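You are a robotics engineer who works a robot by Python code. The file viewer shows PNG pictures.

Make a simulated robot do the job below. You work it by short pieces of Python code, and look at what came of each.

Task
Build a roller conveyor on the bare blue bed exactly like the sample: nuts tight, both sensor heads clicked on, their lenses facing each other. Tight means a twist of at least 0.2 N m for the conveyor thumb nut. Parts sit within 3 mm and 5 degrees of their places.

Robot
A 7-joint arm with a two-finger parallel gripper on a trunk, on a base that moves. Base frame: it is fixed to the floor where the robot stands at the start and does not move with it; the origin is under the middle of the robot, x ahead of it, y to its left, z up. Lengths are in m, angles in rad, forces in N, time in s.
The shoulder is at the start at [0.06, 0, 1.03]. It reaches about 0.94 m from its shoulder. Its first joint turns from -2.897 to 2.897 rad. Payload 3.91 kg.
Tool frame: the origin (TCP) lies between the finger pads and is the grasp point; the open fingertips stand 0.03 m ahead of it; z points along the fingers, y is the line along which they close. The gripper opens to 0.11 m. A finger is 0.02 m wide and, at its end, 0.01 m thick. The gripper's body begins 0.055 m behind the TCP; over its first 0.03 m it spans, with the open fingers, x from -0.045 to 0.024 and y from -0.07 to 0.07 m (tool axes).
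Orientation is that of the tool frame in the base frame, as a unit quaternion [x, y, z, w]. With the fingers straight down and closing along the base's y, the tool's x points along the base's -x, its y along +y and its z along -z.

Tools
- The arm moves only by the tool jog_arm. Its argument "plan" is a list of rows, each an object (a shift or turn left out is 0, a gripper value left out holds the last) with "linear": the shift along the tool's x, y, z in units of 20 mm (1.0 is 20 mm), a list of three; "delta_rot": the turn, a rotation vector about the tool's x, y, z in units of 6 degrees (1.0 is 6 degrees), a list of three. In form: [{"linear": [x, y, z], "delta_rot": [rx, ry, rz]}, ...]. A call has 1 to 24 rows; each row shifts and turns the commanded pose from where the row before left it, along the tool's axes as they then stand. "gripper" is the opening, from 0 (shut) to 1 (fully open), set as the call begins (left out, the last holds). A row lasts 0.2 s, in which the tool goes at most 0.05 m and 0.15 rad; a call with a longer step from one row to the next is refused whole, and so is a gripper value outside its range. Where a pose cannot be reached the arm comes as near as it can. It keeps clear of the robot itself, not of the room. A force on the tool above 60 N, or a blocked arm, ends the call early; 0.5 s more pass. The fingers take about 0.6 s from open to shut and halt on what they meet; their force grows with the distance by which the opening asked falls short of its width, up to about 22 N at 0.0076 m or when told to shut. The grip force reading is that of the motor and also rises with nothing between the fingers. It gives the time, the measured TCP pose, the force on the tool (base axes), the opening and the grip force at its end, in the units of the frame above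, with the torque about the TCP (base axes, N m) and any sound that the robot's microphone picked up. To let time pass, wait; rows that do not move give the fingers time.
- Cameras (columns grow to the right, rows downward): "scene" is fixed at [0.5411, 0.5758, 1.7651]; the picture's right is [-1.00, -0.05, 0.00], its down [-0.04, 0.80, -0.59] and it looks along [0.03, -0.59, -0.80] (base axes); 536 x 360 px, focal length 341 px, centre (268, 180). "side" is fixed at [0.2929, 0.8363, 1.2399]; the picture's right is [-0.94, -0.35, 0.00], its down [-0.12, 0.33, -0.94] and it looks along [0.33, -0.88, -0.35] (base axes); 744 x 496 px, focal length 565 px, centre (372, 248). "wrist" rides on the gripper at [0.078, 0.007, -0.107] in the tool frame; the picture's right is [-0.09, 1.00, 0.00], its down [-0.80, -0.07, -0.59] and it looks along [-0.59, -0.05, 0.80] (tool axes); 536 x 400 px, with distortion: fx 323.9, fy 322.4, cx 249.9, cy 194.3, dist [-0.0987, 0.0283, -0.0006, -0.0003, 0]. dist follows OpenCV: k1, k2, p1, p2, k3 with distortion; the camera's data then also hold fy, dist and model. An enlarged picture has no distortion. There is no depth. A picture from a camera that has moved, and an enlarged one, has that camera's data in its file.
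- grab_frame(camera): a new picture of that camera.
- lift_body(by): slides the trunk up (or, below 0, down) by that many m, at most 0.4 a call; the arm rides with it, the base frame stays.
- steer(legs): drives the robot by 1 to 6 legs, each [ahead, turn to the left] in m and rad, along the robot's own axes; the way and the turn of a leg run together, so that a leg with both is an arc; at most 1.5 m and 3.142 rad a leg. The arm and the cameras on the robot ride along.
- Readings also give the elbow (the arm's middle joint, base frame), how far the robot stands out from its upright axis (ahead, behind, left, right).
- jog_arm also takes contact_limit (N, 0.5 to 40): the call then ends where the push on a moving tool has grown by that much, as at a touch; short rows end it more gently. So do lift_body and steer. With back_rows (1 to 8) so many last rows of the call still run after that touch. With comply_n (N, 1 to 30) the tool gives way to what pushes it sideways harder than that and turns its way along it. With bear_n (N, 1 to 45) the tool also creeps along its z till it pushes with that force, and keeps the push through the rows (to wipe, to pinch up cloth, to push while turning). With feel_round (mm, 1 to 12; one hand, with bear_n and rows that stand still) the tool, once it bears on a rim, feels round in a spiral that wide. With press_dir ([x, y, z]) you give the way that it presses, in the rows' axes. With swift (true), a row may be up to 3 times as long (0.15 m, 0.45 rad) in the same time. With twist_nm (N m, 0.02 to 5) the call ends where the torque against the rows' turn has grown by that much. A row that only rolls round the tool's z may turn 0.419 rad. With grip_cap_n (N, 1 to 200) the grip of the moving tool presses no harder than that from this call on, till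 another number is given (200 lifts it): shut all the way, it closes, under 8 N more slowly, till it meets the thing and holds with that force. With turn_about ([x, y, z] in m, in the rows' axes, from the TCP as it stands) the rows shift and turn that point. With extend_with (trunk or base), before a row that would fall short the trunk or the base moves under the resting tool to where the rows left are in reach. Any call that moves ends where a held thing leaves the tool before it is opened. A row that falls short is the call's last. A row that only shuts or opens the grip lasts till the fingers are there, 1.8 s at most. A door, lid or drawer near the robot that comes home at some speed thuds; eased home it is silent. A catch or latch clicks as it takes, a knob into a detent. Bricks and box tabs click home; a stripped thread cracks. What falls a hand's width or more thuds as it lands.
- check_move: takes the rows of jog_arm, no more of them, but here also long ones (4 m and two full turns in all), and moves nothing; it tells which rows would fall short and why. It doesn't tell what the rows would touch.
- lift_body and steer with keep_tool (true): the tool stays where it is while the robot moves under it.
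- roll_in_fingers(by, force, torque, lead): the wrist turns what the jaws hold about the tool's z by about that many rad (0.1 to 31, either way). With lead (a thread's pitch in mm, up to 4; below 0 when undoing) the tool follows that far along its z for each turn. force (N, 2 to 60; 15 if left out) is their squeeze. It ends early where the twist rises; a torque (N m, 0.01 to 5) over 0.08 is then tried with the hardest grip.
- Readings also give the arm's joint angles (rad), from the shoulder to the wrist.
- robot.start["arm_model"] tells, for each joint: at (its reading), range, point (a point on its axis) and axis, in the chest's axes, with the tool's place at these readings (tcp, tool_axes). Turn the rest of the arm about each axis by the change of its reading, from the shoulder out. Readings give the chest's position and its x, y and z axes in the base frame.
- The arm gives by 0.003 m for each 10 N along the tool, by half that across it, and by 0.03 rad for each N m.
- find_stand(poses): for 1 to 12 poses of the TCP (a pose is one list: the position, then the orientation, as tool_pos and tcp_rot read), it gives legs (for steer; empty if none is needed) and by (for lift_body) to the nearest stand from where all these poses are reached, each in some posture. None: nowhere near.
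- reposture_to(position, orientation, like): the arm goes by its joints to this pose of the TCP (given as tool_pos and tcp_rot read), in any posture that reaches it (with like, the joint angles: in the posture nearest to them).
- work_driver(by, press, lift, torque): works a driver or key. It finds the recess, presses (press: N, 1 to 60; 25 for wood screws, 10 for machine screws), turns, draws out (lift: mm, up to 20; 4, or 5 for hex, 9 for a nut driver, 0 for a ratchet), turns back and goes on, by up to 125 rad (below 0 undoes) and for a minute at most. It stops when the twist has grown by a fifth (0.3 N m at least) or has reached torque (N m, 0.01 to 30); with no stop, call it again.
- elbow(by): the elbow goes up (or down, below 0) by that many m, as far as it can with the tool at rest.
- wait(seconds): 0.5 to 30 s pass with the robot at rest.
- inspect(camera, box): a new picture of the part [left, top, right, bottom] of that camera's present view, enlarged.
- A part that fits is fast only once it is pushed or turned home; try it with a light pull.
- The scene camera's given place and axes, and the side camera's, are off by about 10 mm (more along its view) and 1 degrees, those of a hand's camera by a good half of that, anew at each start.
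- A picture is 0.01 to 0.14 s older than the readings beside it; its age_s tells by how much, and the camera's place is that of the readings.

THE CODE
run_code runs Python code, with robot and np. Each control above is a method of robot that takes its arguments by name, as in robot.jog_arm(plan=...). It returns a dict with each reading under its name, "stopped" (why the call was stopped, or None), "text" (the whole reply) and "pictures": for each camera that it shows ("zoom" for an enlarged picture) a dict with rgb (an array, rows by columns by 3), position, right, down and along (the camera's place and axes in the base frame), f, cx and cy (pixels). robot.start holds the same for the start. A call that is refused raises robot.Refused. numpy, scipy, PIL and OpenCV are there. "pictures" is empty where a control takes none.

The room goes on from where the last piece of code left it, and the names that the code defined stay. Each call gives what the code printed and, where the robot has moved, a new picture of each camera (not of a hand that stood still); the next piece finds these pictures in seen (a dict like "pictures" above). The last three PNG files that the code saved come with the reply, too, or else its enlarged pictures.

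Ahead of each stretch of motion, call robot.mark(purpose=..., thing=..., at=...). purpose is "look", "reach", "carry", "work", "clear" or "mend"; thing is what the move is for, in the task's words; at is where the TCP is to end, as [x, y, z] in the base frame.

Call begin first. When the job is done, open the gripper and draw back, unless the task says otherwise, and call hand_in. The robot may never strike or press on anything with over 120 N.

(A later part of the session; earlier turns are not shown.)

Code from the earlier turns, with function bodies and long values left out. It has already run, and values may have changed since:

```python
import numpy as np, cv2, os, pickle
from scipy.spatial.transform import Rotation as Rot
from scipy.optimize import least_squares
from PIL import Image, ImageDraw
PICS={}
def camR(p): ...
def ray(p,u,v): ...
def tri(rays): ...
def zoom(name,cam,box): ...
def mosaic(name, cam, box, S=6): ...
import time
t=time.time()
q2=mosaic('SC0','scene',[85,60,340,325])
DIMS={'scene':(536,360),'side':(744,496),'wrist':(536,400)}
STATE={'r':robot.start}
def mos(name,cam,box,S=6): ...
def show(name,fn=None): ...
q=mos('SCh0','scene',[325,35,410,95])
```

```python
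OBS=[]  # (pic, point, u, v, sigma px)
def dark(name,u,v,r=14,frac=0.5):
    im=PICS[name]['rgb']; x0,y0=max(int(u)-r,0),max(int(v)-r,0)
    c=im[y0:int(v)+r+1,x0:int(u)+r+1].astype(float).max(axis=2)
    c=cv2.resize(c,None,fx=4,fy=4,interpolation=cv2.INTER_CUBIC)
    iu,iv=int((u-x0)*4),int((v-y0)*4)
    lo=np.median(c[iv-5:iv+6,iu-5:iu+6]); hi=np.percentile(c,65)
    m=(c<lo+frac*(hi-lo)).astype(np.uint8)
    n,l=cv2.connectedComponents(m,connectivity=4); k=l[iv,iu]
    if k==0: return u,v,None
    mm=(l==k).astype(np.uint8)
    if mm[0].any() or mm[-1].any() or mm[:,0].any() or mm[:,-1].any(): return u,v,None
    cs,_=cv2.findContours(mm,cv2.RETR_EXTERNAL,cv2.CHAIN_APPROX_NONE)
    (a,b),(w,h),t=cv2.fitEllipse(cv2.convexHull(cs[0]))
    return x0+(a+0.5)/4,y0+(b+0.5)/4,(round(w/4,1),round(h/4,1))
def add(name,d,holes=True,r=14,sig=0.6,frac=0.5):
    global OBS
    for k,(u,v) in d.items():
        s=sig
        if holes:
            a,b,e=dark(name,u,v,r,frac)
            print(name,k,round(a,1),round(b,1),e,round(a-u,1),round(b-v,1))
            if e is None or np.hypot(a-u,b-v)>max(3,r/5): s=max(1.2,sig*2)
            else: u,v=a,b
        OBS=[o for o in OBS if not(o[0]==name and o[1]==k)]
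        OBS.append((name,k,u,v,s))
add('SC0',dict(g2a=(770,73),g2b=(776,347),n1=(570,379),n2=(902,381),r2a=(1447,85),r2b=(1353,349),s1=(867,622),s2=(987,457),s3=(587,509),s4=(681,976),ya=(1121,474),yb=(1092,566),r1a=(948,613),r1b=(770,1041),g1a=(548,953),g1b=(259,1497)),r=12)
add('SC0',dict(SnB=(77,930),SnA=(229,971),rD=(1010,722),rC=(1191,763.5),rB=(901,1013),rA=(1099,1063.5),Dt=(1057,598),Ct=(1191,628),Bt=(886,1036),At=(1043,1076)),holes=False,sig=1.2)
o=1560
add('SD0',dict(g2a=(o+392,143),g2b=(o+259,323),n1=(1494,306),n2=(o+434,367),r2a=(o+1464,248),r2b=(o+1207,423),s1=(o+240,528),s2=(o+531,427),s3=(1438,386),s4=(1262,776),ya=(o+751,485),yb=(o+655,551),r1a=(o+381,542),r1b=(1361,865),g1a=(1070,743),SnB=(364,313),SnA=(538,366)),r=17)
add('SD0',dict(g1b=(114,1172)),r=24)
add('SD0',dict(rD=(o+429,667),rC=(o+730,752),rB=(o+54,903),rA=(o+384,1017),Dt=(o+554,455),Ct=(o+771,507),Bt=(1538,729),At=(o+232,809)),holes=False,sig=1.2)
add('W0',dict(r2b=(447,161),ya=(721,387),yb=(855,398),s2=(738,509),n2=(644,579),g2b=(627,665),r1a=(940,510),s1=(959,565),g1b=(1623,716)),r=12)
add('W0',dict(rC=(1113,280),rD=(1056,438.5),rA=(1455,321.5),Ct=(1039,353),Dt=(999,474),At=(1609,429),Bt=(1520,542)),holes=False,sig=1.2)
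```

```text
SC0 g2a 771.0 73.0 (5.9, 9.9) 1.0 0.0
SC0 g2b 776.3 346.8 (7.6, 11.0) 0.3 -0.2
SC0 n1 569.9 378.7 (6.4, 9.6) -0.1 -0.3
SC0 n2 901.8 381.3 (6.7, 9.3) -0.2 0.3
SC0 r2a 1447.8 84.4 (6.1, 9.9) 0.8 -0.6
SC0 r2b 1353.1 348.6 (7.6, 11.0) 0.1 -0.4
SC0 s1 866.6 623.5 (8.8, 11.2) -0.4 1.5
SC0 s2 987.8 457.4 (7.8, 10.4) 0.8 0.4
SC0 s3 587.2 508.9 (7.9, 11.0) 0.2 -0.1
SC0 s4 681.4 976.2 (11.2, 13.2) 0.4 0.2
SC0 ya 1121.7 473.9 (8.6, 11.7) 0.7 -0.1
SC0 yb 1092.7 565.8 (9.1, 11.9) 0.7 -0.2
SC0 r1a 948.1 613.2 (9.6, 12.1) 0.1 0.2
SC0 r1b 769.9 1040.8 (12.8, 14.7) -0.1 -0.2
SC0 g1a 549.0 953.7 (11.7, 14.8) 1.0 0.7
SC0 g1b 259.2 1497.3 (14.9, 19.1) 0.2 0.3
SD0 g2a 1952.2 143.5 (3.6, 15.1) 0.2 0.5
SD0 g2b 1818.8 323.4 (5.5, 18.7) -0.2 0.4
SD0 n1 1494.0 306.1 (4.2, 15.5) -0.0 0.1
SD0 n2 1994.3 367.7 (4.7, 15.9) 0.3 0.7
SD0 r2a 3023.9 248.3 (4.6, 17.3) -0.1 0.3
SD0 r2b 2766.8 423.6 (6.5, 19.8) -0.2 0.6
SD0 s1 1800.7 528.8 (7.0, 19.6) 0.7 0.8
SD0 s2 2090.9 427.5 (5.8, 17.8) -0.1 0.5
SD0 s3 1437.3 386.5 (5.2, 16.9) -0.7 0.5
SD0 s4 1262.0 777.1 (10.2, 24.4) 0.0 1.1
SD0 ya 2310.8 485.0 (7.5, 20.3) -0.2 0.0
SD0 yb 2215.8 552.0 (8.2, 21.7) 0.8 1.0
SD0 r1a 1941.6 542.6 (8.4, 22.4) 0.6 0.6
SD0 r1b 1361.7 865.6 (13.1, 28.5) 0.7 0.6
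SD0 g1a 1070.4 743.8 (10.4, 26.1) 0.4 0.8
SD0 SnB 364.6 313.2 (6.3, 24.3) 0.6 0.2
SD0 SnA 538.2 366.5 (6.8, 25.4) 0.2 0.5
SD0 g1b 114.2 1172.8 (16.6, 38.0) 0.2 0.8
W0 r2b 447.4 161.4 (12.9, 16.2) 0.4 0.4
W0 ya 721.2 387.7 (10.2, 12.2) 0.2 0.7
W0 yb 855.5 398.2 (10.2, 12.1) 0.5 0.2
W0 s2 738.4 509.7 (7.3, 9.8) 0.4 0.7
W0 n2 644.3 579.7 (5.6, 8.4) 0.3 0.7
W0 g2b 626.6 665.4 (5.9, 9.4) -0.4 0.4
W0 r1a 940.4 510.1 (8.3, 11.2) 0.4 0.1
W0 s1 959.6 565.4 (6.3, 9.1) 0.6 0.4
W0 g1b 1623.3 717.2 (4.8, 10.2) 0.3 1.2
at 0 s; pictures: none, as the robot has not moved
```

```python
CAL={'scene':np.zeros(6),'side':np.zeros(6),'wrist':np.zeros(6)}; PN={}; PTS={}
KOBS=[] # (pic, tool-frame point, u, v, sigma)
def pose(p,cal=None,pn=None):
    c=CAL[p['cam']] if cal is None else cal
    if '_R' not in p: p['_R']=camR(p)
    R=p['_R']; t=np.array(p['position'])+R@c[:3]; R=R@Rot.from_rotvec(c[3:]).as_matrix()
    if pn is not None:
        d=Rot.from_rotvec(pn[3:]).as_matrix(); t=p['tool_pos']+d@(t-p['tool_pos'])+pn[:3]; R=d@R
    return t,R
def prj(p,X,tR=None):
    t,R=tR if tR is not None else pose(p)
    x=(np.asarray(X)-t)@R
    a,b=x[...,0]/x[...,2],x[...,1]/x[...,2]
    if 'dist' in p:
        k=p['dist']; r2=a*a+b*b; s=1+k[0]*r2+k[1]*r2*r2
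        a,b=a*s+2*k[2]*a*b+k[3]*(r2+2*a*a),b*s+k[2]*(r2+2*b*b)+2*k[3]*a*b
    return np.stack([p['cx']+p['f']*a,p['cy']+p.get('fy',p['f'])*b],-1)
def cray(p,u,v):
    if isinstance(p,str): p=PICS[p]
    t,R=pose(p); d=R@np.array([(u-p['cx'])/p['f'],(v-p['cy'])/p['f'],1]); return t,d/np.linalg.norm(d)
def onz(p,u,v,z):
    t,d=cray(p,u,v); return t+d*(z-t[2])/d[2]
ZEQ=[['g2a','g2b','g1a','g1b'],['r1a','r1b','r2a','r2b'],['s1','s2','s3','s4'],['n1','n2'],['ya','yb'],['rA','rB','rC','rD'],['At','Bt'],['Ct','Dt'],['SnA','SnB']]
LEQ=[[('g2a','g2b'),('g1a','g1b'),('r1a','r1b'),('r2a','r2b'),('At','Ct'),('Bt','Dt')],[('ya','yb'),('At','Bt'),('Ct','Dt'),('SnA','SnB')],[('At','Dt'),('Bt','Ct')]]
PSIG=np.array([.0004]*3+[.001]*3)
def BA(verbose=True):
    names=sorted({o[1] for o in OBS}); ix={n:i for i,n in enumerate(names)}
    wp=sorted({o[0] for o in OBS if PICS[o[0]]['cam']=='wrist'}|{o[0] for o in KOBS if PICS[o[0]]['cam']!='wrist'})
    for n in names:
        if n not in PTS:
            rs=[cray(o[0],o[2],o[3]) for o in OBS if o[1]==n]
            PTS[n]=tri(rs)[0] if len(rs)>1 else rs[0][0]+rs[0][1]*(0.8-rs[0][0][2])/rs[0][1][2]
    cams=['scene','side','wrist']
    x0=np.concatenate([CAL[c] for c in cams]+[PN.get(w,np.zeros(6)) for w in wp]+[PTS[n] for n in names])
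    pics=sorted({o[0] for o in OBS})
    G={pn:(np.array([ix[o[1]] for o in OBS if o[0]==pn]),np.array([o[2:5] for o in OBS if o[0]==pn])) for pn in pics}
    def un(x):
        return {c:x[6*i:6*i+6] for i,c in enumerate(cams)},{w:x[18+6*i:24+6*i] for i,w in enumerate(wp)},x[18+6*len(wp):].reshape(-1,3)
    def res(x):
        cal,pn,P=un(x); r=[]
        for n in pics:
            p=PICS[n]; i,d=G[n]
            r.append(((prj(p,P[i],pose(p,cal[p['cam']],pn.get(n) if p['cam']=='wrist' else None))-d[:,:2])/d[:,2:]).ravel())
        for n,Xt,u,v,s in KOBS:
            p=PICS[n]; X=Rot.from_quat(p['tcp_rot']).apply(Xt)
            if p['cam']!='wrist': X=Rot.from_rotvec(pn[n][3:]).apply(X)+pn[n][:3]
            r.append((prj(p,X+p['tool_pos'],pose(p,cal[p['cam']]))-[u,v])/s)
        for c in cams: r.append(cal[c]/(np.array([.01,.01,.02,.017,.017,.017])*(0.6 if c=='wrist' else 1)))
        for w in wp: r.append(pn[w]/PSIG)
        for g in ZEQ:
            z=np.array([P[ix[n],2] for n in g if n in ix]); r.append((z-z.mean())/0.0001)
        for g in LEQ:
            L=np.array([np.linalg.norm((P[ix[a]]-P[ix[b]])[:2]) for a,b in g]); r.append((L-L.mean())/0.0001)
        r.append(np.array([f(lambda n:P[ix[n]]) for f in XTRA]))
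        return np.concatenate(r)
    s=least_squares(res,x0,x_scale=0.001,loss='soft_l1',f_scale=2.0)
    cal,pn,P=un(s.x); CAL.update(cal); PN.update(pn)
    for n in names: PTS[n]=P[ix[n]].copy()
    C=np.linalg.pinv(s.jac.T@s.jac); sd=np.sqrt(np.diag(C)); scal,spn,sP=un(sd)
    if verbose:
        print('cost',s.cost,len(s.fun))
        for c in cams: print(c,CAL[c],scal[c])
        for w in wp: print(w,pn[w]*1000)
        for n in names: print(n,PTS[n],(sP[ix[n]]*1000).round(1))
    for n,k,u,v,sg in OBS:
        p=PICS[n]; e=prj(p,PTS[k],pose(p,None,pn.get(n) if p['cam']=='wrist' else None))-[u,v]
        if np.abs(e).max()>2.5*sg: print('  res',n,k,e.round(1))
    for n,Xt,u,v,sg in KOBS:
        p=PICS[n]; e=prj(p,Rot.from_quat(p['tcp_rot']).apply(Xt)+p['tool_pos'])-[u,v]
        if verbose: print('  K',n,Xt,e.round(1))
XTRA=[]
KOBS=[('SDh0',[0,.064,.03],253,460,3),('SCh0',[0,.064,.03],167,346,3),('SCh0',[0,-.055,.03],144,190,3),
      ('W0',[.01,-.055,.03],421,338,8),('W0',[-.01,-.055,.03],458,428,8),('W0',[.01,.055,.03],1122,279,8),('W0',[-.01,.055,.03],1111,385,8)]
BA()
for g in LEQ: print([round(np.linalg.norm((PTS[a]-PTS[b])[:2]),4) for a,b in g])
```

```text
cost 11.503578118869108 224
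scene [ 0.0115  0.0032  0.0016 -0.0093  0.0077  0.0004] [0.0044 0.0029 0.0084 0.0011 0.0033 0.0041]
side [ 0.0002 -0.0009  0.0027  0.0016  0.002  -0.0174] [0.0055 0.0025 0.0087 0.0007 0.0047 0.002 ]
wrist [ 0.0052 -0.0055 -0.0037 -0.0053 -0.0028  0.0074] [0.0008 0.0008 0.0014 0.0022 0.0033 0.0041]
SCh0 [ 0.0328 -0.0002 -0.0114 -0.0002 -0.0061 -0.014 ]
SDh0 [-0.1211  0.0055 -0.0867 -0.0334  0.0225  0.0479]
W0 [ 0.1037 -0.0066  0.1009  0.01   -0.0851 -0.1159]
At [0.5705 0.1409 0.8691] [2.7 3.7 2.5]
Bt [0.6475 0.1233 0.8691] [3.2 3.7 2.5]
Ct [ 0.5044 -0.1483  0.8549] [1.8 1.5 2.6]
Dt [ 0.5814 -0.1659  0.8549] [2.4 1.7 2.6]
SnA [0.9446 0.1366 0.9309] [5.4 4.8 2. ]
SnB [1.0216 0.1189 0.9309] [6. 5. 2.]
g1a [0.8436 0.0463 0.7956] [4.5 3.9 3.1]
g1b [0.9183 0.3334 0.7956] [5.5 6.1 3.1]
g2a [ 0.8302 -0.7158  0.7956] [5.4 4.4 3.1]
g2b [ 0.7856 -0.4226  0.7956] [4.3 2.7 3.1]
n1 [ 0.9171 -0.3834  0.7977] [5.4 3.2 3. ]
n2 [ 0.6977 -0.3923  0.7977] [3.6 2.3 3. ]
r1a [ 0.6491 -0.1926  0.8036] [2.9 1.9 3. ]
r1b [0.7163 0.0963 0.8036] [3.6 3.8 3. ]
r2a [ 0.3203 -0.7184  0.8036] [2.6 4.  3. ]
r2b [ 0.3991 -0.4324  0.8036] [1.6 1.8 3. ]
rA [0.545  0.0963 0.7935] [2.5 3.3 3.1]
rB [0.651  0.0718 0.7934] [3.1 3.4 3.1]
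rC [ 0.5009 -0.0967  0.7934] [1.8 1.8 3.1]
rD [ 0.6069 -0.1209  0.7935] [2.6 2.1 3.1]
s1 [ 0.6967 -0.1806  0.8057] [3.3 2.2 3. ]
s2 [ 0.6348 -0.3193  0.8057] [2.9 1.8 3. ]
s3 [ 0.8806 -0.263   0.8057] [4.9 2.9 3. ]
s4 [0.7678 0.0619 0.8057] [4.  3.7 3. ]
ya [ 0.5493 -0.3185  0.7957] [2.3 1.5 3. ]
yb [ 0.5641 -0.2409  0.7957] [2.3 1.5 3. ]
  K SDh0 [0, 0.064, 0.03] [-2.2 -2. ]
  K SCh0 [0, 0.064, 0.03] [1. 0.]
  K SCh0 [0, -0.055, 0.03] [ 0.  -0.2]
  K W0 [0.01, -0.055, 0.03] [ 1.9 -6.1]
  K W0 [-0.01, -0.055, 0.03] [2.8 4.4]
  K W0 [0.01, 0.055, 0.03] [-0.9 -5.8]
  K W0 [-0.01, 0.055, 0.03] [-2.4 -3.2]
[np.float64(0.2966), np.float64(0.2966), np.float64(0.2966), np.float64(0.2966), np.float64(0.2966), np.float64(0.2967)]
[np.float64(0.0791), np.float64(0.0791), np.float64(0.079), np.float64(0.0791)]
[np.float64(0.307), np.float64(0.307)]
at 0 s; pictures: none, as the robot has not moved
```

```python
def vert(p,top,bot,ztop):
    X=onz(p,*top,ztop); t,d=cray(p,*bot)
    s=((X-t)[:2]@d[:2])/(d[:2]@d[:2]); return ztop-(t+s*d)[2]
print('green',vert('SD0',(72,1213),(79,1253),PTS['g1a'][2]))
print('red',vert('SD0',(1346,899),(1349,955),PTS['r1a'][2]))
print('yellow',vert('SD0',(o+661,570),(o+660,599),PTS['ya'][2]))
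def T2(a,b): 
    X,e=tri([cray('SC0',*a),cray('SD0',*b)]); return X,round(max(e)*1000,2)
print('bed corner',T2((1078,1195),(o+256,1158)),T2((839,1136),(1415,1012)),T2((1236,673),(o+859,687)))
print('post bases',T2((1045,1141),(o+229,1086)),T2((898,1103),(1543,995)))
print('box corner top/bottom',T2((319,1136),(551,733)),T2((351,1183),(576,919)),T2((619,578),(1430,378)),T2((51,1061),(234,609)))
print('sample bed corner',T2((306,1102),(553,682)))
print('sample red corner bot/top',T2((265,1059),(535,582)),T2((253,1044),(527,515)))
print('sample green top',T2((248,1033),(522,481)))
print('sample yel',T2((263,1003),(551,437)),T2((268,1019),(555,474)))
print('sensor tops: sample or/bl',T2((374,474),(1117,97)),T2((506,504),(1283,131)))
print('loose or/bl',T2((711,664),(1523,510)),T2((649,841),(1305,635)))
print('lens or',T2((733,680),(1549,548)),' sample',T2((402,489),(1148,128)))
# widths
for nm,z,c in (('green',PTS['g1a'][2],[(35,1191),(72,1213)]),('red',PTS['r1a'][2],[(1305,881),(1346,899)]),('yel',PTS['ya'][2],[(o+616,561),(o+661,570)]),('spacer',PTS['s4'][2],[(1235,777),(1289,777)]),('nut',PTS['n2'][2],[(o+402,375),(o+466,375)])):
    a,b=[onz('SD0',*x,z) for x in c]; print(nm,'w',np.linalg.norm(a-b),a,b)
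def px2m(p,X): t,R=pose(PICS[p]); return ((X-t)@R)[2]/PICS[p]['f']
for k,w in (('g1b',38),('r1b',28.5),('s4',24.4),('yb',21.7),('n2',15.9),('At',23),('Ct',17.5)): print(k,'dia',w*px2m('SD0',PTS[k]))
ends=[((458,1347),(573,1080),(531,1191),(850,942)),((545,1373),(692,1133),(614,1214),(966,992)),((632,1398),(816,1194),(698,1237),(1089,1042)),((721,1423),(950,1256),(783,1260),(1219,1095)),((814,1449),(1091,1322),(870,1284),(1356,1152)),((904,1477),(1242,1391),(957,1309),(1501,1212)),((998,1504),(1401,1469),(1046,1333),(o+95,1276))]
for e in ends:
    a,ea=T2(e[0],e[1]); b,eb=T2(e[2],e[3]); print((a+b)/2,np.linalg.norm(a-b),np.degrees(np.arctan2(*(a-b)[[0,1]])),ea,eb)
print('table edge',onz('SC0',1115,1585,0.785),onz('SC0',1522,5,0.785))
print('sign',T2((1213,405),(o+940,463)),T2((948,339),(o+533,366)),T2((1380,50),(o+1364,232)))
print('sign top',tri([cray('SC0',989,20),cray('side0',429,126)]),tri([cray('scene0',288,7),cray('side0',508,111)]))
print(robot.start['stands out'])
```

```text
green 0.010756751680176091
red 0.01717985600112304
yellow 0.010853520895230617
bed corner (array([0.5525, 0.1677, 0.7906]), np.float64(0.09)) (array([0.6761, 0.1415, 0.7902]), np.float64(0.06)) (array([ 0.4752, -0.1655,  0.791 ]), np.float64(0.29))
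post bases (array([0.5708, 0.1396, 0.791 ]), np.float64(0.19)) (array([0.6479, 0.1225, 0.7915]), np.float64(0.27))
box corner top/bottom (array([0.9191, 0.1766, 0.8418]), np.float64(0.06)) (array([0.9202, 0.1759, 0.7844]), np.float64(0.42)) (array([ 0.8385, -0.1788,  0.8418]), np.float64(0.14)) (array([1.0622, 0.1437, 0.8417]), np.float64(0.33))
sample bed corner (array([0.9272, 0.1637, 0.8503]), np.float64(0.8))
sample red corner bot/top (array([0.942 , 0.1519, 0.8729]), np.float64(0.56)) (array([0.9397, 0.1544, 0.894 ]), np.float64(0.87))
sample green top (array([0.9393, 0.1541, 0.9041]), np.float64(0.3))
sample yel (array([0.9331, 0.1452, 0.915 ]), np.float64(1.62)) (array([0.9324, 0.1476, 0.905 ]), np.float64(0.66))
sensor tops: sample or/bl (array([ 0.9547, -0.1694,  0.9342]), np.float64(0.14)) (array([ 0.8775, -0.1511,  0.9347]), np.float64(0.28))
loose or/bl (array([ 0.7825, -0.1391,  0.8143]), np.float64(0.13)) (array([ 0.7973, -0.0158,  0.8145]), np.float64(0.12))
lens or (array([ 0.771 , -0.1361,  0.8033]), np.float64(0.48))  sample (array([ 0.9414, -0.1676,  0.9248]), np.float64(0.2))
green w 0.015727378839085118 [0.929  0.3461 0.7956] [0.9137 0.3498 0.7956]
red w 0.016185122341034003 [0.7261 0.1103 0.8036] [0.7107 0.1152 0.8036]
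yel w 0.01674589637922649 [ 0.5747 -0.2272  0.7957] [ 0.558  -0.2254  0.7957]
spacer w 0.015583024731382159 [0.775  0.0649 0.8057] [0.7606 0.0589 0.8057]
nut w 0.025646341002548364 [ 0.7067 -0.3786  0.7977] [ 0.6832 -0.3888  0.7977]
g1b dia 0.008954500757989916
r1b dia 0.007886538374955563
s4 dia 0.007084900401071254
yb dia 0.007598016166552265
n2 dia 0.006390749256307752
At dia 0.005619937166308517
Ct dia 0.005499736790599125
[0.8333 0.2222 0.7996] 0.08250387570190323 14.25540973423458 1.16 0.75
[0.7897 0.2325 0.8   ] 0.08307831320448524 13.344507062721602 1.01 0.65
[0.7466 0.2422 0.7997] 0.08283303649840719 13.85336846562002 1.08 0.69
[0.7033 0.2517 0.7996] 0.08262563474433329 13.786506609524345 1.01 0.74
[0.6593 0.2619 0.8   ] 0.0826432876540268 13.2088294638724 1.51 0.64
[0.616  0.2722 0.8003] 0.08270830805455354 13.22718329535748 0.88 0.86
[0.5725 0.2819 0.7999] 0.0829651062931991 13.038106060239727 1.18 0.81
table edge [0.5263 0.3505 0.785 ] [ 0.2518 -0.8475  0.785 ]
sign (array([ 0.4918, -0.39  ,  0.7884]), np.float64(0.52)) (array([ 0.6728, -0.4475,  0.7845]), np.float64(0.1)) (array([ 0.3669, -0.7778,  0.7892]), np.float64(0.27))
sign top (array([ 0.6329, -0.4351,  1.0472]), [np.float64(0.001063104517689082), np.float64(0.001063104517689058)]) (array([ 0.5074, -0.8225,  1.0464]), [np.float64(0.0010095235565320616), np.float64(0.0010095235565319436)])
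[0.378, 0.25, 0.258, 0.326]
at 0 s; pictures: none, as the robot has not moved
```

```python
q=mos('SCr','scene',[250,130,536,360],S=3); show('SCr')
q=mos('SDr','side',[440,150,744,496],S=3); show('SDr')
def Rpsi(psi): return Rot.from_euler('z',psi,degrees=True)*Rot.from_quat([0,1,0,0])
def P7(x,y,z,psi): return [float(x),float(y),float(z)]+[float(a) for a in Rpsi(psi).as_quat()]
poses=[P7(.917,-.383,.815,-13),P7(.808,-.569,.815,99),P7(.881,.19,.815,75),P7(.833,.222,.815,77),P7(.5044,-.148,.95,77),P7(.36,-.575,.815,75),P7(.5705,.141,.95,77),P7(.5725,.282,.815,77),P7(.8806,-.263,.815,77)]
r=robot.find_stand(poses=poses); print(r['text'])
```

```text
legs: [[0.0, -0.38], [0.4039, 0.0], [0.0, 0.38]]
by: -0.2
at 0 s; pictures: scene, wrist, side, SCr.png, SDr.png
```

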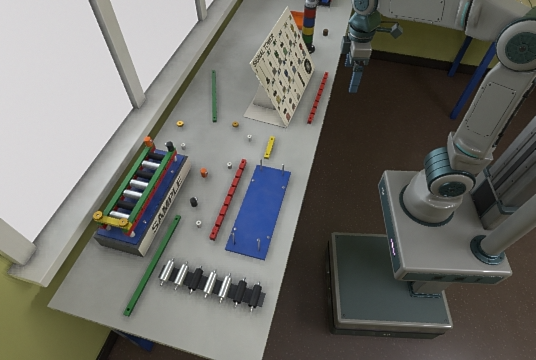

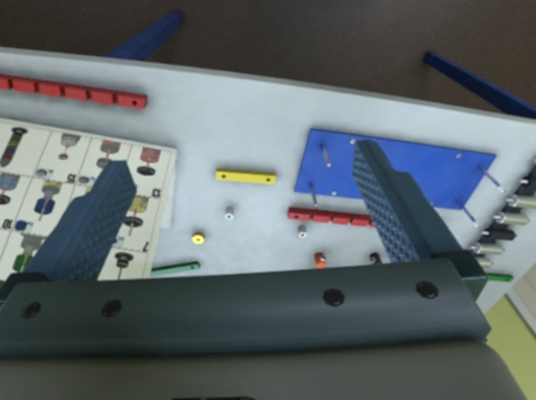

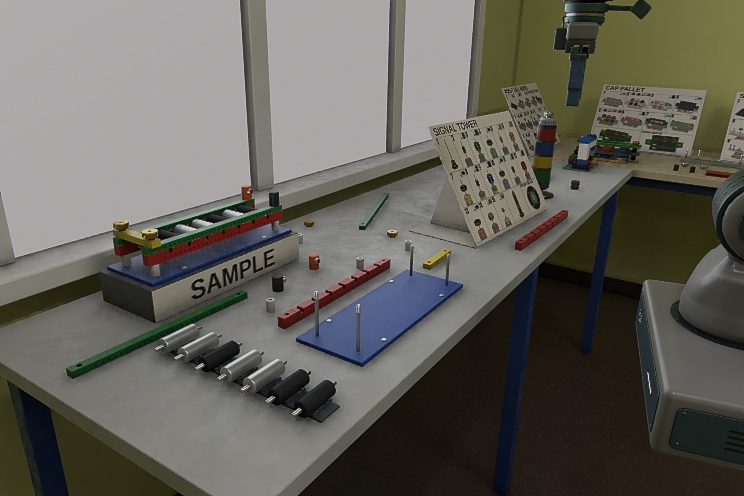

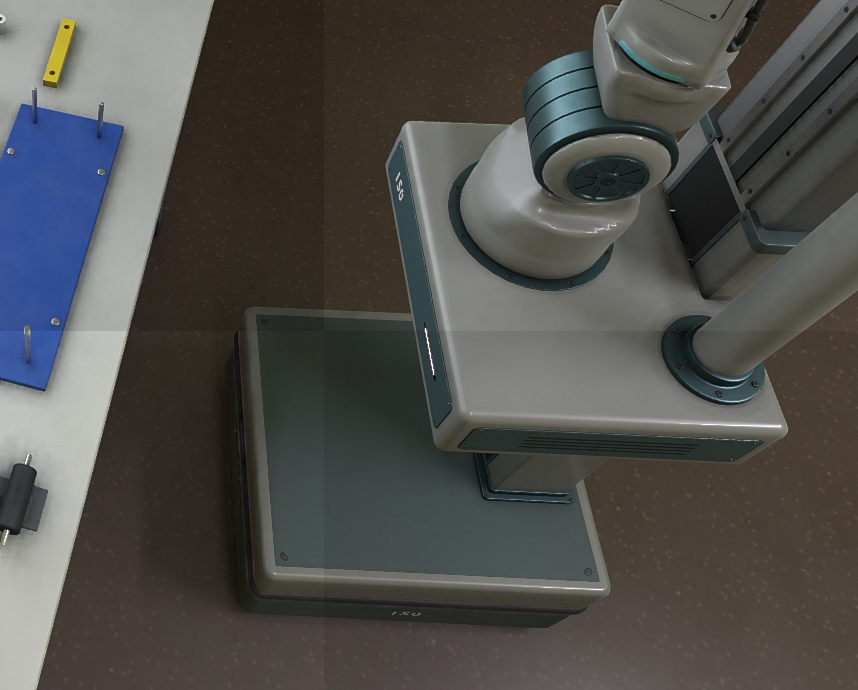

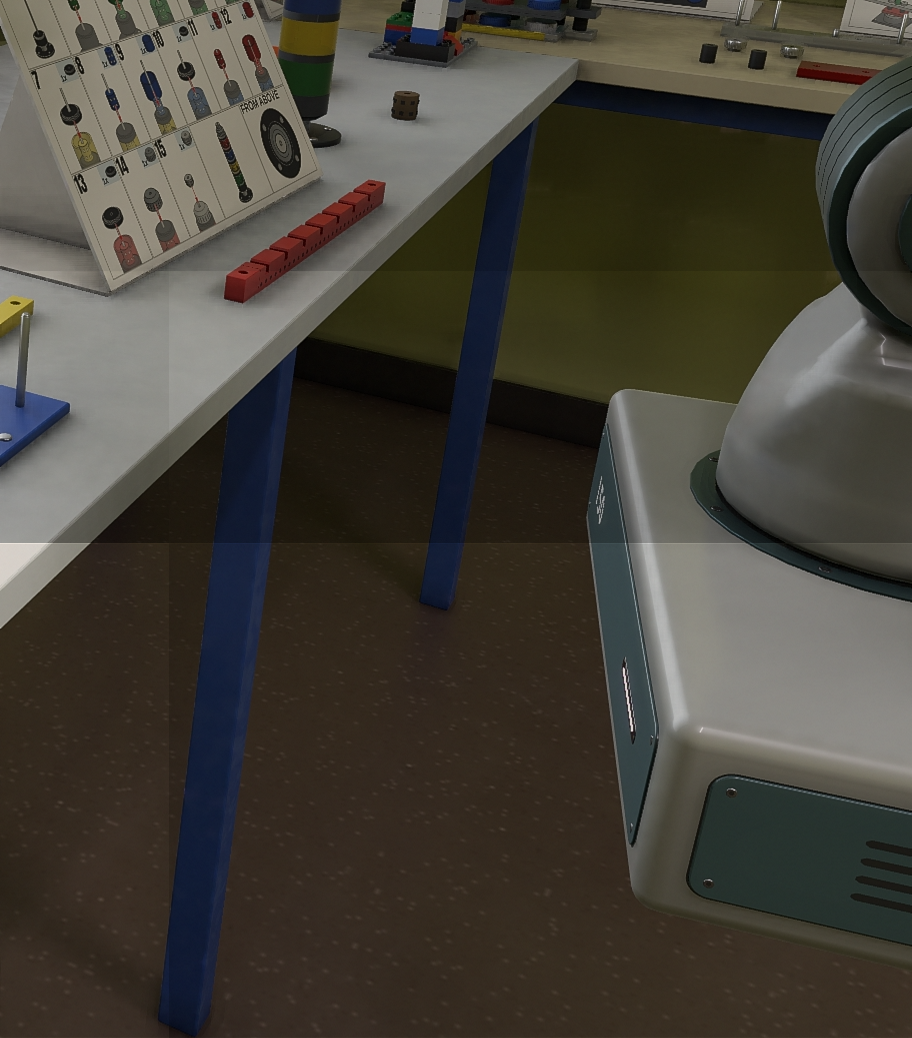

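```python
TH=np.radians(-12.9); U=np.array([np.cos(TH),np.sin(TH),0]); Wv=np.array([-np.sin(TH),np.cos(TH),0])
def uw(X): return np.array([X[:2]@U[:2],X[:2]@Wv[:2]]+list(X[2:3]))
def T3(a,b):
    X,e=tri([cray('SCr',*a),cray('SDr',*b)]); return X,round(max(e)*1000,1)
print('platform corners',T3((405,123),(618,392)),T3((458,415),(685,730)),T3((440,447),(636,897)))
for nm,px in (('leg1',(197,1036)),('leg1b',(160,1022)),('leg2',(447,610))):
    X=onz('SDr',*px,0); print(nm,X,uw(X))
print('base corners z .25',[onz('SCr',*px,.25) for px in((246,310),(258,590),(610,597))])
print('base corners z .2',[onz('SCr',*px,.2) for px in((246,310),(258,590),(610,597))])
print('base corners floor',[onz('SCr',*px,.02) for px in((240,608),(550,627))])
for px in ((428,55),(176,14)):
    t,d=ray(PICS['wrist0'],*px); X=t-d*t[2]/d[2]; print('leg wrist',X,uw(X))
print('edge',uw(onz('SC0',1115,1585,0.785)),uw(onz('SC0',1522,5,0.785)))
AM=robot.start['arm_model']; Q0=np.array(AM['at']); RNG=np.array(AM['range']); AP=np.array(AM['point']); AX=np.array(AM['axis']); AX/=np.linalg.norm(AX,axis=1)[:,None]
def fk(q):
    R=np.eye(3); t=np.zeros(3); pts=[]; axs=[]
    for i in range(7):
        pts.append(R@AP[i]+t); axs.append(R@AX[i])
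        Ri=Rot.from_rotvec(AX[i]*(q[i]-Q0[i])).as_matrix()
        t=t+R@(AP[i]-Ri@AP[i]); R=R@Ri
    return R@np.array(AM['tcp'])+t, R@np.array(AM['tool_axes']).T, np.array(pts), np.array(axs)
def ik(X,Rm,q,stand,it=200):
    bx,by,h,cz=stand; B=Rot.from_euler('z',h).as_matrix(); o=np.array([bx,by,cz])
    Xc=B.T@(np.array(X)-o); Rc=B.T@Rm; q=np.array(q,float)
    for k in range(it):
        t,R,p,a=fk(q); e=np.r_[Xc-t,Rot.from_matrix(Rc@R.T).as_rotvec()*0.3]
        if np.linalg.norm(e)<1e-5: break
        J=np.vstack([np.cross(a,t-p).T,a.T*0.3]); dq=J.T@np.linalg.solve(J@J.T+2e-4*np.eye(6),e)
        m=np.abs(dq).max(); q=np.clip(q+dq*min(1,0.2/m),RNG[:,0],RNG[:,1])
    return q,np.linalg.norm(e),(B@p.T).T+o
print(fk(np.zeros(7))[0],fk(np.zeros(7))[2],fk(np.zeros(7))[3])
for d in (0.6,0.65,0.7,0.72,0.74,0.76):
    for cz in (1.03,1.16):
        q,e,p=ik([0.06+d,0,.815],Rpsi(0).as_matrix(),[0,.7,0,1.3,0,1.1,0],(0,0,0,cz)); print(d,cz,q,round(e,4),p[3],p[4])
```

```text
platform corners (array([ 0.1683, -0.1274,  0.868 ]), np.float64(0.8)) (array([0.1685, 0.2068, 0.8649]), np.float64(3.1)) (array([0.168 , 0.211 , 0.7912]), np.float64(1.8))
leg1 [ 0.3653 -0.5064  0.    ] [ 0.4691 -0.4121  0.    ]
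leg1b [ 0.4016 -0.5112  0.    ] [ 0.5056 -0.4087  0.    ]
leg2 [ 0.1531 -1.437   0.    ] [ 0.4701 -1.3666  0.    ]
base corners z .25 [array([ 0.2421, -0.2102,  0.25  ]), array([0.2533, 0.2239, 0.25  ]), array([-0.2359,  0.2102,  0.25  ])]
base corners z .2 [array([ 0.2326, -0.2363,  0.2   ]), array([0.2441, 0.2122, 0.2   ]), array([-0.2613,  0.1981,  0.2   ])]
base corners floor [array([0.2418, 0.1986, 0.02  ]), array([-0.2454,  0.2039,  0.02  ])]
leg wrist [0.5777 0.4049 0.    ] [0.4728 0.5236 0.    ]
leg wrist [ 0.3671 -0.5225  0.    ] [ 0.4745 -0.4274  0.    ]
edge [0.4348 0.4592 0.785 ] [ 0.4347 -0.7698  0.785 ]
[ 0.06   -0.0001  0.9351] [[ 0.06    0.     -0.1599]
 [ 0.06    0.      0.0001]
 [ 0.06    0.      0.114 ]
 [ 0.0978 -0.      0.38  ]
 [ 0.0599 -0.      0.492 ]
 [ 0.0599 -0.      0.7301]
 [ 0.06   -0.0001  0.8001]] [[ 0.      0.     -1.    ]
 [ 0.0001  1.      0.    ]
 [-0.     -0.      1.    ]
 [ 0.      1.      0.    ]
 [-0.     -0.0001  1.    ]
 [-0.      1.     -0.    ]
 [-0.0001  0.      1.    ]]
0.6 1.03 [-0.0002  0.9032 -0.0001  1.4344 -0.0001  0.8041  0.0002] 0.0 [0.3817 0.     1.2357] [0.4886 0.     1.1852]
0.6 1.16 [-0.0002  1.1525 -0.0001  1.3561 -0.0001  0.633   0.0002] 0.0 [0.4225 0.     1.2799] [0.5193 0.     1.212 ]
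0.65 1.03 [-0.0002  1.0256 -0.      1.1724 -0.0001  0.9437  0.0002] 0.0 [0.4044 0.     1.1948] [0.5173 0.     1.1598]
0.65 1.16 [-0.0002  1.2657 -0.      1.0811 -0.0001  0.7949  0.0002] 0.0 [0.4337 0.     1.2382] [0.5401 0.     1.1868]
0.7 1.03 [-0.0001  1.1941  0.      0.8162 -0.0001  1.1314  0.0002] 0.0 [0.4272 0.     1.1347] [0.5446 0.     1.1213]
0.7 1.16 [-0.0001  1.445   0.      0.6745 -0.0002  1.0222  0.0002] 0.0 [0.4417 0.     1.1703] [0.5569 0.     1.1442]
0.72 1.03 [-0.0001  1.2996  0.      0.5949 -0.0002  1.2472  0.0002] 0.0 [0.4362 0.     1.0955] [0.5543 0.     1.0958]
0.72 1.16 [-0.0001  1.6348  0.0001  0.2673 -0.0002  1.2395  0.0002] 0.0 [0.4367 0.     1.0981] [0.5549 0.     1.0975]
0.74 1.03 [ 0.0004  1.5197  0.008   0.1351 -0.0081  1.4793  0.0007] 0.0057 [ 0.4417 -0.0001  1.0382] [ 0.5583 -0.0003  1.0578]
0.74 1.16 [ 0.0016  1.6429  0.014   0.2421 -0.0148  1.2375  0.002 ] 0.0183 [0.4282 0.0004 1.0592] [ 0.5456 -0.0001  1.0728]
0.76 1.03 [ 0.0003  1.5327  0.008   0.1075 -0.0081  1.4774  0.0006] 0.0234 [ 0.4416 -0.0001  1.0434] [ 0.5584 -0.0003  1.0614]
0.76 1.16 [ 0.0015  1.593   0.0095  0.3379 -0.0103  1.1735  0.0019] 0.034 [0.4328 0.0001 1.0779] [ 0.5507 -0.0002  1.0861]
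at 0 s; pictures: none, as the robot has not moved
```

```python
q=mos('SCa','scene',[230,0,536,130],S=4); show('SCa')
q=mos('SDa','side',[410,0,680,250],S=4); show('SDa')
```

```text
at 0 s; pictures: SCa.png, SDa.png
```

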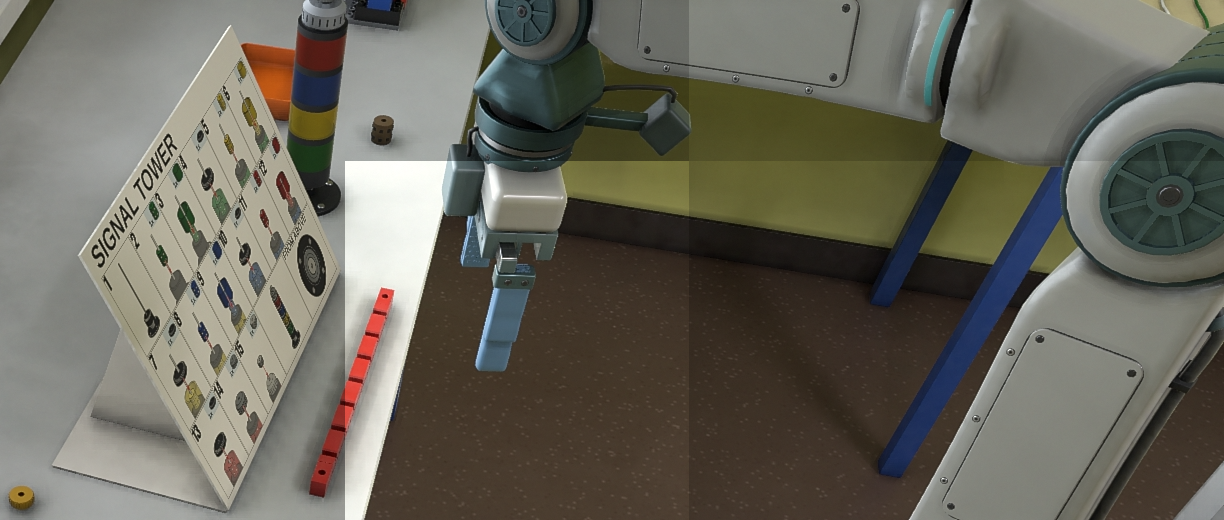

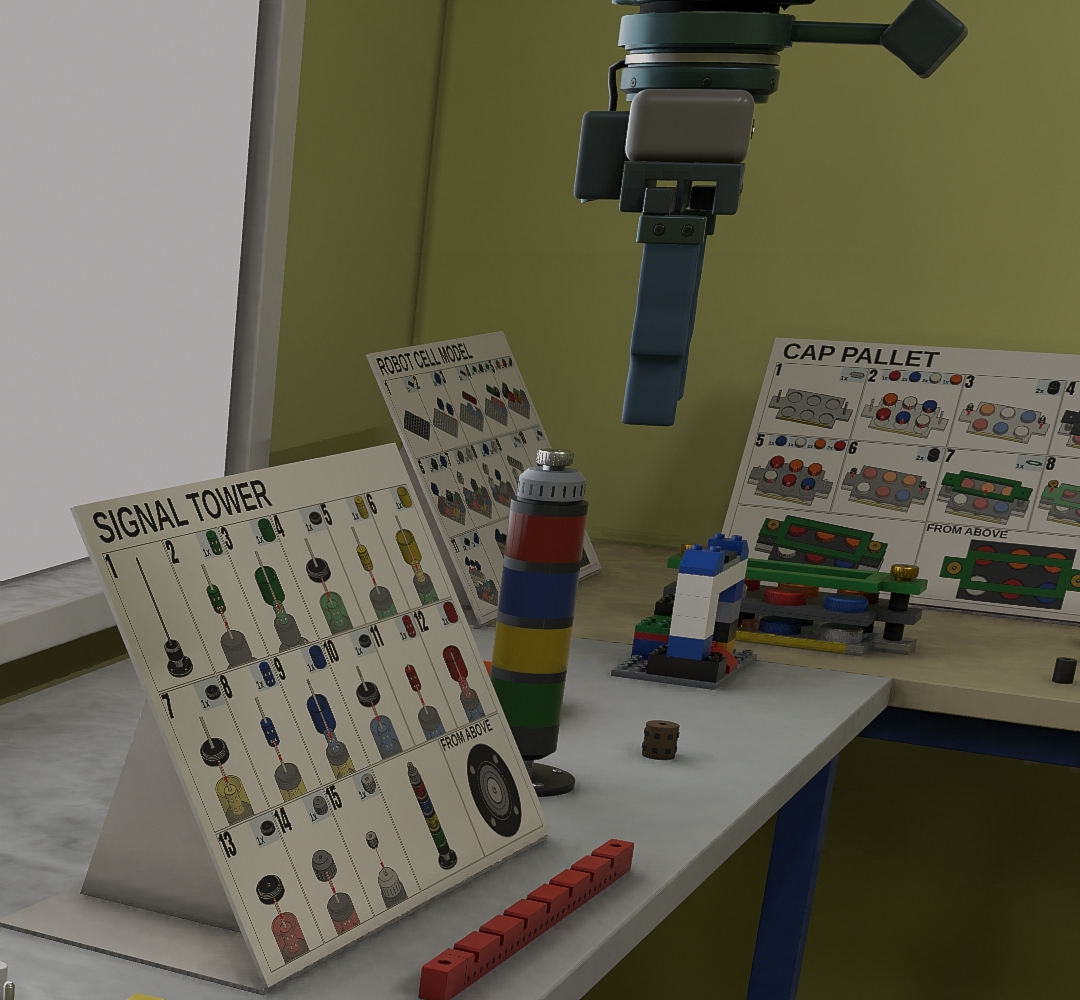

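```python
def T4(a,b):
    X,e=tri([cray('SCa',*a),cray('SDa',*b)]); return X,round(max(e)*1000,1)
tp=np.array(robot.start['tool_pos'])
for nm,a,b in (('housing',(486,229),(627,161)),('housing',(563,229),(745,162)),('housing top',(483,193),(632,92)),('rail',(549,260),(736,214)),('cam',(690,122),(967,33)),('screw',(504,283),(659,230))):
    X,e=T4(a,b); print(nm,Rpsi(0).inv().apply(X-tp),e)
for nm,a,b in (('sign top near',(79,255),(72,507)),('top far',(231,25),(396,444)),('bot near',(229,511),(270,988)),('support',(91,416),(81,893)),('tower top',(325,3),(555,455))):
    X,e=T4(a,b); print(nm,X,uw(X),e)
# notches on red1 (side view, near face top corners)
for px in ((1450,838),(o+60,731),(o+139,689),(o+213,648),(o+283,609),(o+349,573)):
    X=onz('SD0',*px,PTS['r1a'][2]); a,b=PTS['r1a'],PTS['r1b']; d=(b-a)/np.linalg.norm(b-a); print((X-(a+b)/2)@d)
import inspect as I
print(I.signature(robot.jog_arm), robot.jog_arm.__doc__)
def fromuw(u,w,z): return u*U+w*Wv+np.array([0,0,z])
for us,ws in ((0.222,-0.05),(0.305,-0.05)):
  o_=fromuw(us-0.06,ws,0); print('stand',o_)
  for nm,X,psi in (('C',PTS['Ct']*[1,1,0]+[0,0,.828],-13),('s3',PTS['s3']*[1,1,0]+[0,0,.822],-13),('R1',[.8333,.2222,.82],77),('R2',[.7897,.2325,.82],77),('red2',[.36,-.575,.818],75),('g1',[.876,.17,.817],75),('g2',[.805,-.549,.817],99),('n1',[.917,-.383,.82],-13),('near rail',fromuw(.525,.117,.86),77),('yel',[.557,-.28,.817],79)):
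    az=np.arctan2(*((uw(np.array(X))[:2]-[us,ws])[::-1]))
    q,e,p=ik(X,Rpsi(psi).as_matrix(),[-az,.7,0,1.3,0,1.1,np.radians(-psi-13)+az],(o_[0],o_[1],TH,1.03)); print(' ',nm,q.round(2),round(e,4),uw(p[3]),uw(p[4]))
```

```text
housing [-0.0228  0.0499 -0.0727] 0.4
housing [ 0.0244  0.0503 -0.074 ] 1.4
housing top [-0.0269  0.0479 -0.0981] 3.2
rail [ 0.0221  0.0529 -0.0533] 0.6
cam [ 0.0995  0.0049 -0.1236] 0.1
screw [-0.0068  0.0691 -0.0465] 1.3
sign top near [ 0.634  -0.4341  1.0457] [ 0.7149 -0.2816  1.0457] 0.2
top far [ 0.5072 -0.8325  1.0449] [ 0.6803 -0.6983  1.0449] 0.3
bot near [ 0.4906 -0.3882  0.7894] [ 0.5649 -0.2689  0.7894] 0.4
support [ 0.6381 -0.522   0.787 ] [ 0.7385 -0.3663  0.787 ] 0.2
tower top [ 0.4051 -0.9065  1.0345] [ 0.5973 -0.7932  1.0345] 2.3
0.12131262893859115
0.037337122550437224
-0.0012232525425366874
-0.0404923535840789
-0.07994403544227723
-0.1186770515056292
(**given) None
stand [ 0.1467 -0.0849  0.    ]
  C [-0.06  0.4  -0.    2.5   0.    0.24  0.06] 0.0 [ 0.4061 -0.0389  1.3644] [ 0.469  -0.0352  1.2645]
  s3 [ 0.01  1.16 -0.    0.86  0.    1.12 -0.01] 0.0 [ 0.5858 -0.0551  1.1459] [ 0.703  -0.0567  1.131 ]
  R1 [-0.7   1.21 -0.    0.77  0.    1.16 -0.87] 0.0 [0.5047 0.1868 1.129 ] [0.5951 0.2624 1.1194]
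  R2 [-0.74  1.08 -0.    1.04  0.    1.02 -0.83] 0.0 [0.4827 0.1882 1.1752] [0.5678 0.266  1.1491]
  red2 [ 1.03  0.71 -0.    1.85  0.    0.59 -2.57] 0.0 [ 0.3638 -0.2869  1.2937] [ 0.4118 -0.3672  1.2214]
  g1 [-0.61  1.31 -0.    0.56  0.    1.27 -0.93] 0.0 [0.532  0.1647 1.0901] [0.6291 0.2319 1.0929]
  g2 [ 0.42  1.53  0.01  0.11 -0.01  1.49 -2.37] 0.0151 [ 0.5704 -0.2054  1.0457] [ 0.677  -0.2531  1.0635]
  n1 [ 0.16  1.53  0.01  0.1  -0.01  1.48 -0.15] 0.0289 [ 0.5989 -0.1091  1.0446] [ 0.7141 -0.1274  1.0638]
  near rail [-0.5   0.37 -0.    2.36  0.    0.41 -1.07] 0.0 [0.3725 0.033  1.371 ] [0.442  0.0713 1.2834]
  yel [ 0.25  0.55 -0.    2.21  0.    0.38 -1.86] 0.0 [ 0.4465 -0.1076  1.3335] [ 0.5206 -0.1267  1.2434]
stand [ 0.2277 -0.1034  0.    ]
  C [-0.08  0.28 -0.    2.57  0.    0.12  0.08] 0.1153 [ 0.4446 -0.0384  1.3853] [ 0.5136 -0.0328  1.2894]
  s3 [ 0.02  0.92 -0.    1.38  0.    0.85 -0.01] 0.0 [ 0.6299 -0.0551  1.2305] [ 0.7388 -0.0569  1.1847]
  R1 [-0.78  1.   -0.    1.21  0.    0.93 -0.79] 0.0 [0.5468 0.1893 1.2034] [0.6268 0.2683 1.167 ]
  R2 [-0.83  0.92 -0.    1.37  0.    0.85 -0.74] 0.0 [0.5245 0.1909 1.229 ] [0.5979 0.2714 1.183 ]
  red2 [ 1.19  0.65 -0.    1.98  0.    0.51 -2.72] 0.0 [ 0.4027 -0.2908  1.3098] [ 0.4356 -0.3722  1.2307]
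  g1 [-0.68  1.04 -0.    1.14  0.    0.97 -0.86] 0.0 [0.575  0.1674 1.1902] [0.6635 0.2386 1.1576]
  g2 [ 0.47  1.1  -0.    1.01  0.    1.03 -2.42] 0.0 [ 0.6221 -0.2107  1.1693] [ 0.7251 -0.263   1.1443]
  n1 [ 0.17  1.13 -0.    0.94  0.    1.07 -0.17] 0.0 [ 0.6589 -0.1122  1.1593] [ 0.7735 -0.1324  1.1389]
  near rail [-0.65  0.26 -0.    2.57  0.    0.31 -0.92] 0.0051 [0.4122 0.0314 1.3874] [0.4685 0.0741 1.2926]
  yel [ 0.32  0.46 -0.    2.46  0.    0.23 -1.92] 0.0 [ 0.496  -0.1126  1.3547] [ 0.5549 -0.1319  1.2541]
at 0 s; pictures: none, as the robot has not moved
```

```python
def arcs(legs,s):
    x,y,h=s
    for d,a in legs:
        c=d*np.sinc(a/2/np.pi); x+=c*np.cos(h+a/2); y+=c*np.sin(h+a/2); h+=a
    return np.array([x,y,h])
tgt=fromuw(0.158,-0.045,0); tgt[2]=TH
s0=np.array(robot.start['robot x, y, heading'])
sol=least_squares(lambda v:arcs([[v[0],v[1]],[v[0],v[2]]],s0)-tgt,[.08,-.9,.7]).x
legs=[[float(sol[0]),float(sol[1])],[float(sol[0]),float(sol[2])]]; print(legs)
def upd(r,pr=True):
    STATE['r']=r
    if pr: print('t',r['time_s'],'pos',r['tool_pos'],'psi/tilt',psitilt(r['tcp_rot']),'F',r['ft_force'],'T',r['torque'],'w',r['gripper_width'],'gf',r['gripper_force'],'stop',r['stopped'])
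    return r
def psitilt(q):
    M=Rot.from_quat(q).as_matrix(); return np.round([np.degrees(np.arctan2(-M[0,1],M[1,1])),np.degrees(M[0,2]),np.degrees(M[1,2])],2)
robot.mark(purpose='reach',thing='spacer',at=[0.635,-0.319,0.821])
r=upd(robot.steer(legs=legs)); print(r['text'])
```

```text
[[0.08372000349248211, -0.9203648742938705], [0.08372000349248211, 0.693217400786602]]
t 4.8 pos [0.3953, -0.4044, 1.1631] psi/tilt [-13.44   0.     0.  ] F [0.3, -0.1, 0.5] T [-0.02, -0.01, 0.01] w 0.11 gf 0.0 stop None
time_s: 4.8
tool_pos: [0.3953, -0.4044, 1.1631]
tcp_rot: [0.117, 0.993, 0.0, 0.0]
ft_force: [0.3, -0.1, 0.5]
torque: [-0.02, -0.01, 0.01]
gripper_width: 0.11
gripper_force: 0.0
joint angles: [0.103, -0.066, -0.632, 1.855, -0.04, 1.34, -0.726]
elbow: [0.1976, -0.1169, 1.4086]
trunk travel left (down, up): [-0.475, 0.135]
robot x, y, heading: [0.1425, -0.0825, -0.233]
stands out: [0.378, 0.25, 0.258, 0.326]
chest position: [0.1408, -0.0803, 1.0288]
chest axes: [[0.973, -0.231, 0.0], [0.231, 0.973, -0.0001], [0.0001, 0.0001, 1.0]]
at 5 s; pictures: scene, wrist, side
```

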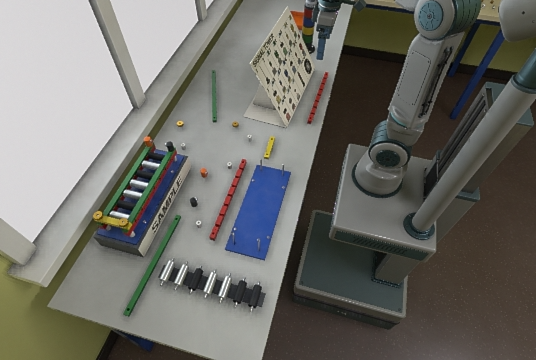

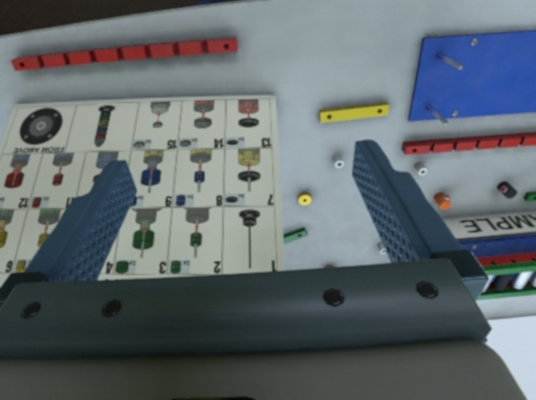

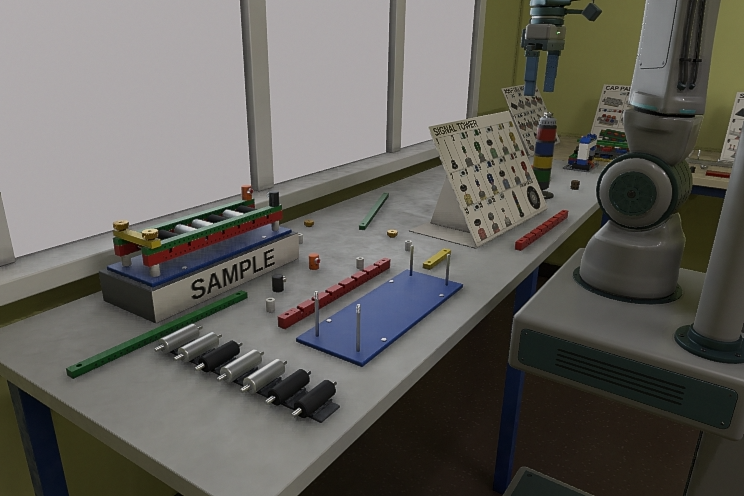

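```python
q=mos('W1','wrist',[0,20,536,280],S=3); show('W1')
def camoff(p):
    Rt=Rot.from_quat(p['tcp_rot']); return Rt.inv().apply(np.array(p['position'])-p['tool_pos']), (Rt.inv().as_matrix()@camR(p))
for n in ('W0','W1'): print(camoff(PICS[n]))
print(seen['wrist']['position'],PICS['W1']['position'])
for r_ in (robot.start,STATE['r']):
    t,R,_,_=fk(np.array(r_['joint angles'])); B=np.array(r_['chest axes']).T
    print(B@t+r_['chest position'],r_['tool_pos'])
g=robot.grab_frame(camera='wrist'); print(g['text'],g['pictures']['wrist']['position'])
```

```text
(array([ 0.0769,  0.0064, -0.1051]), array([[-0.0858, -0.8006, -0.593 ],
       [ 0.9963, -0.0687, -0.0514],
       [ 0.0005, -0.5952,  0.8036]]))
(array([ 0.0765,  0.0077, -0.1058]), array([[-0.0865, -0.8014, -0.5918],
       [ 0.9962, -0.0689, -0.0523],
       [ 0.0012, -0.5941,  0.8044]]))
[ 0.3227 -0.3791  1.2689] [ 0.3227 -0.3791  1.2689]
[ 0.3232 -0.2552  1.1627] [0.3227, -0.256, 1.1642]
[ 0.3966 -0.4037  1.1617] [0.3953, -0.4044, 1.1631]
taken [ 0.3227 -0.3791  1.2689]
at 5 s; pictures: W1.png
```

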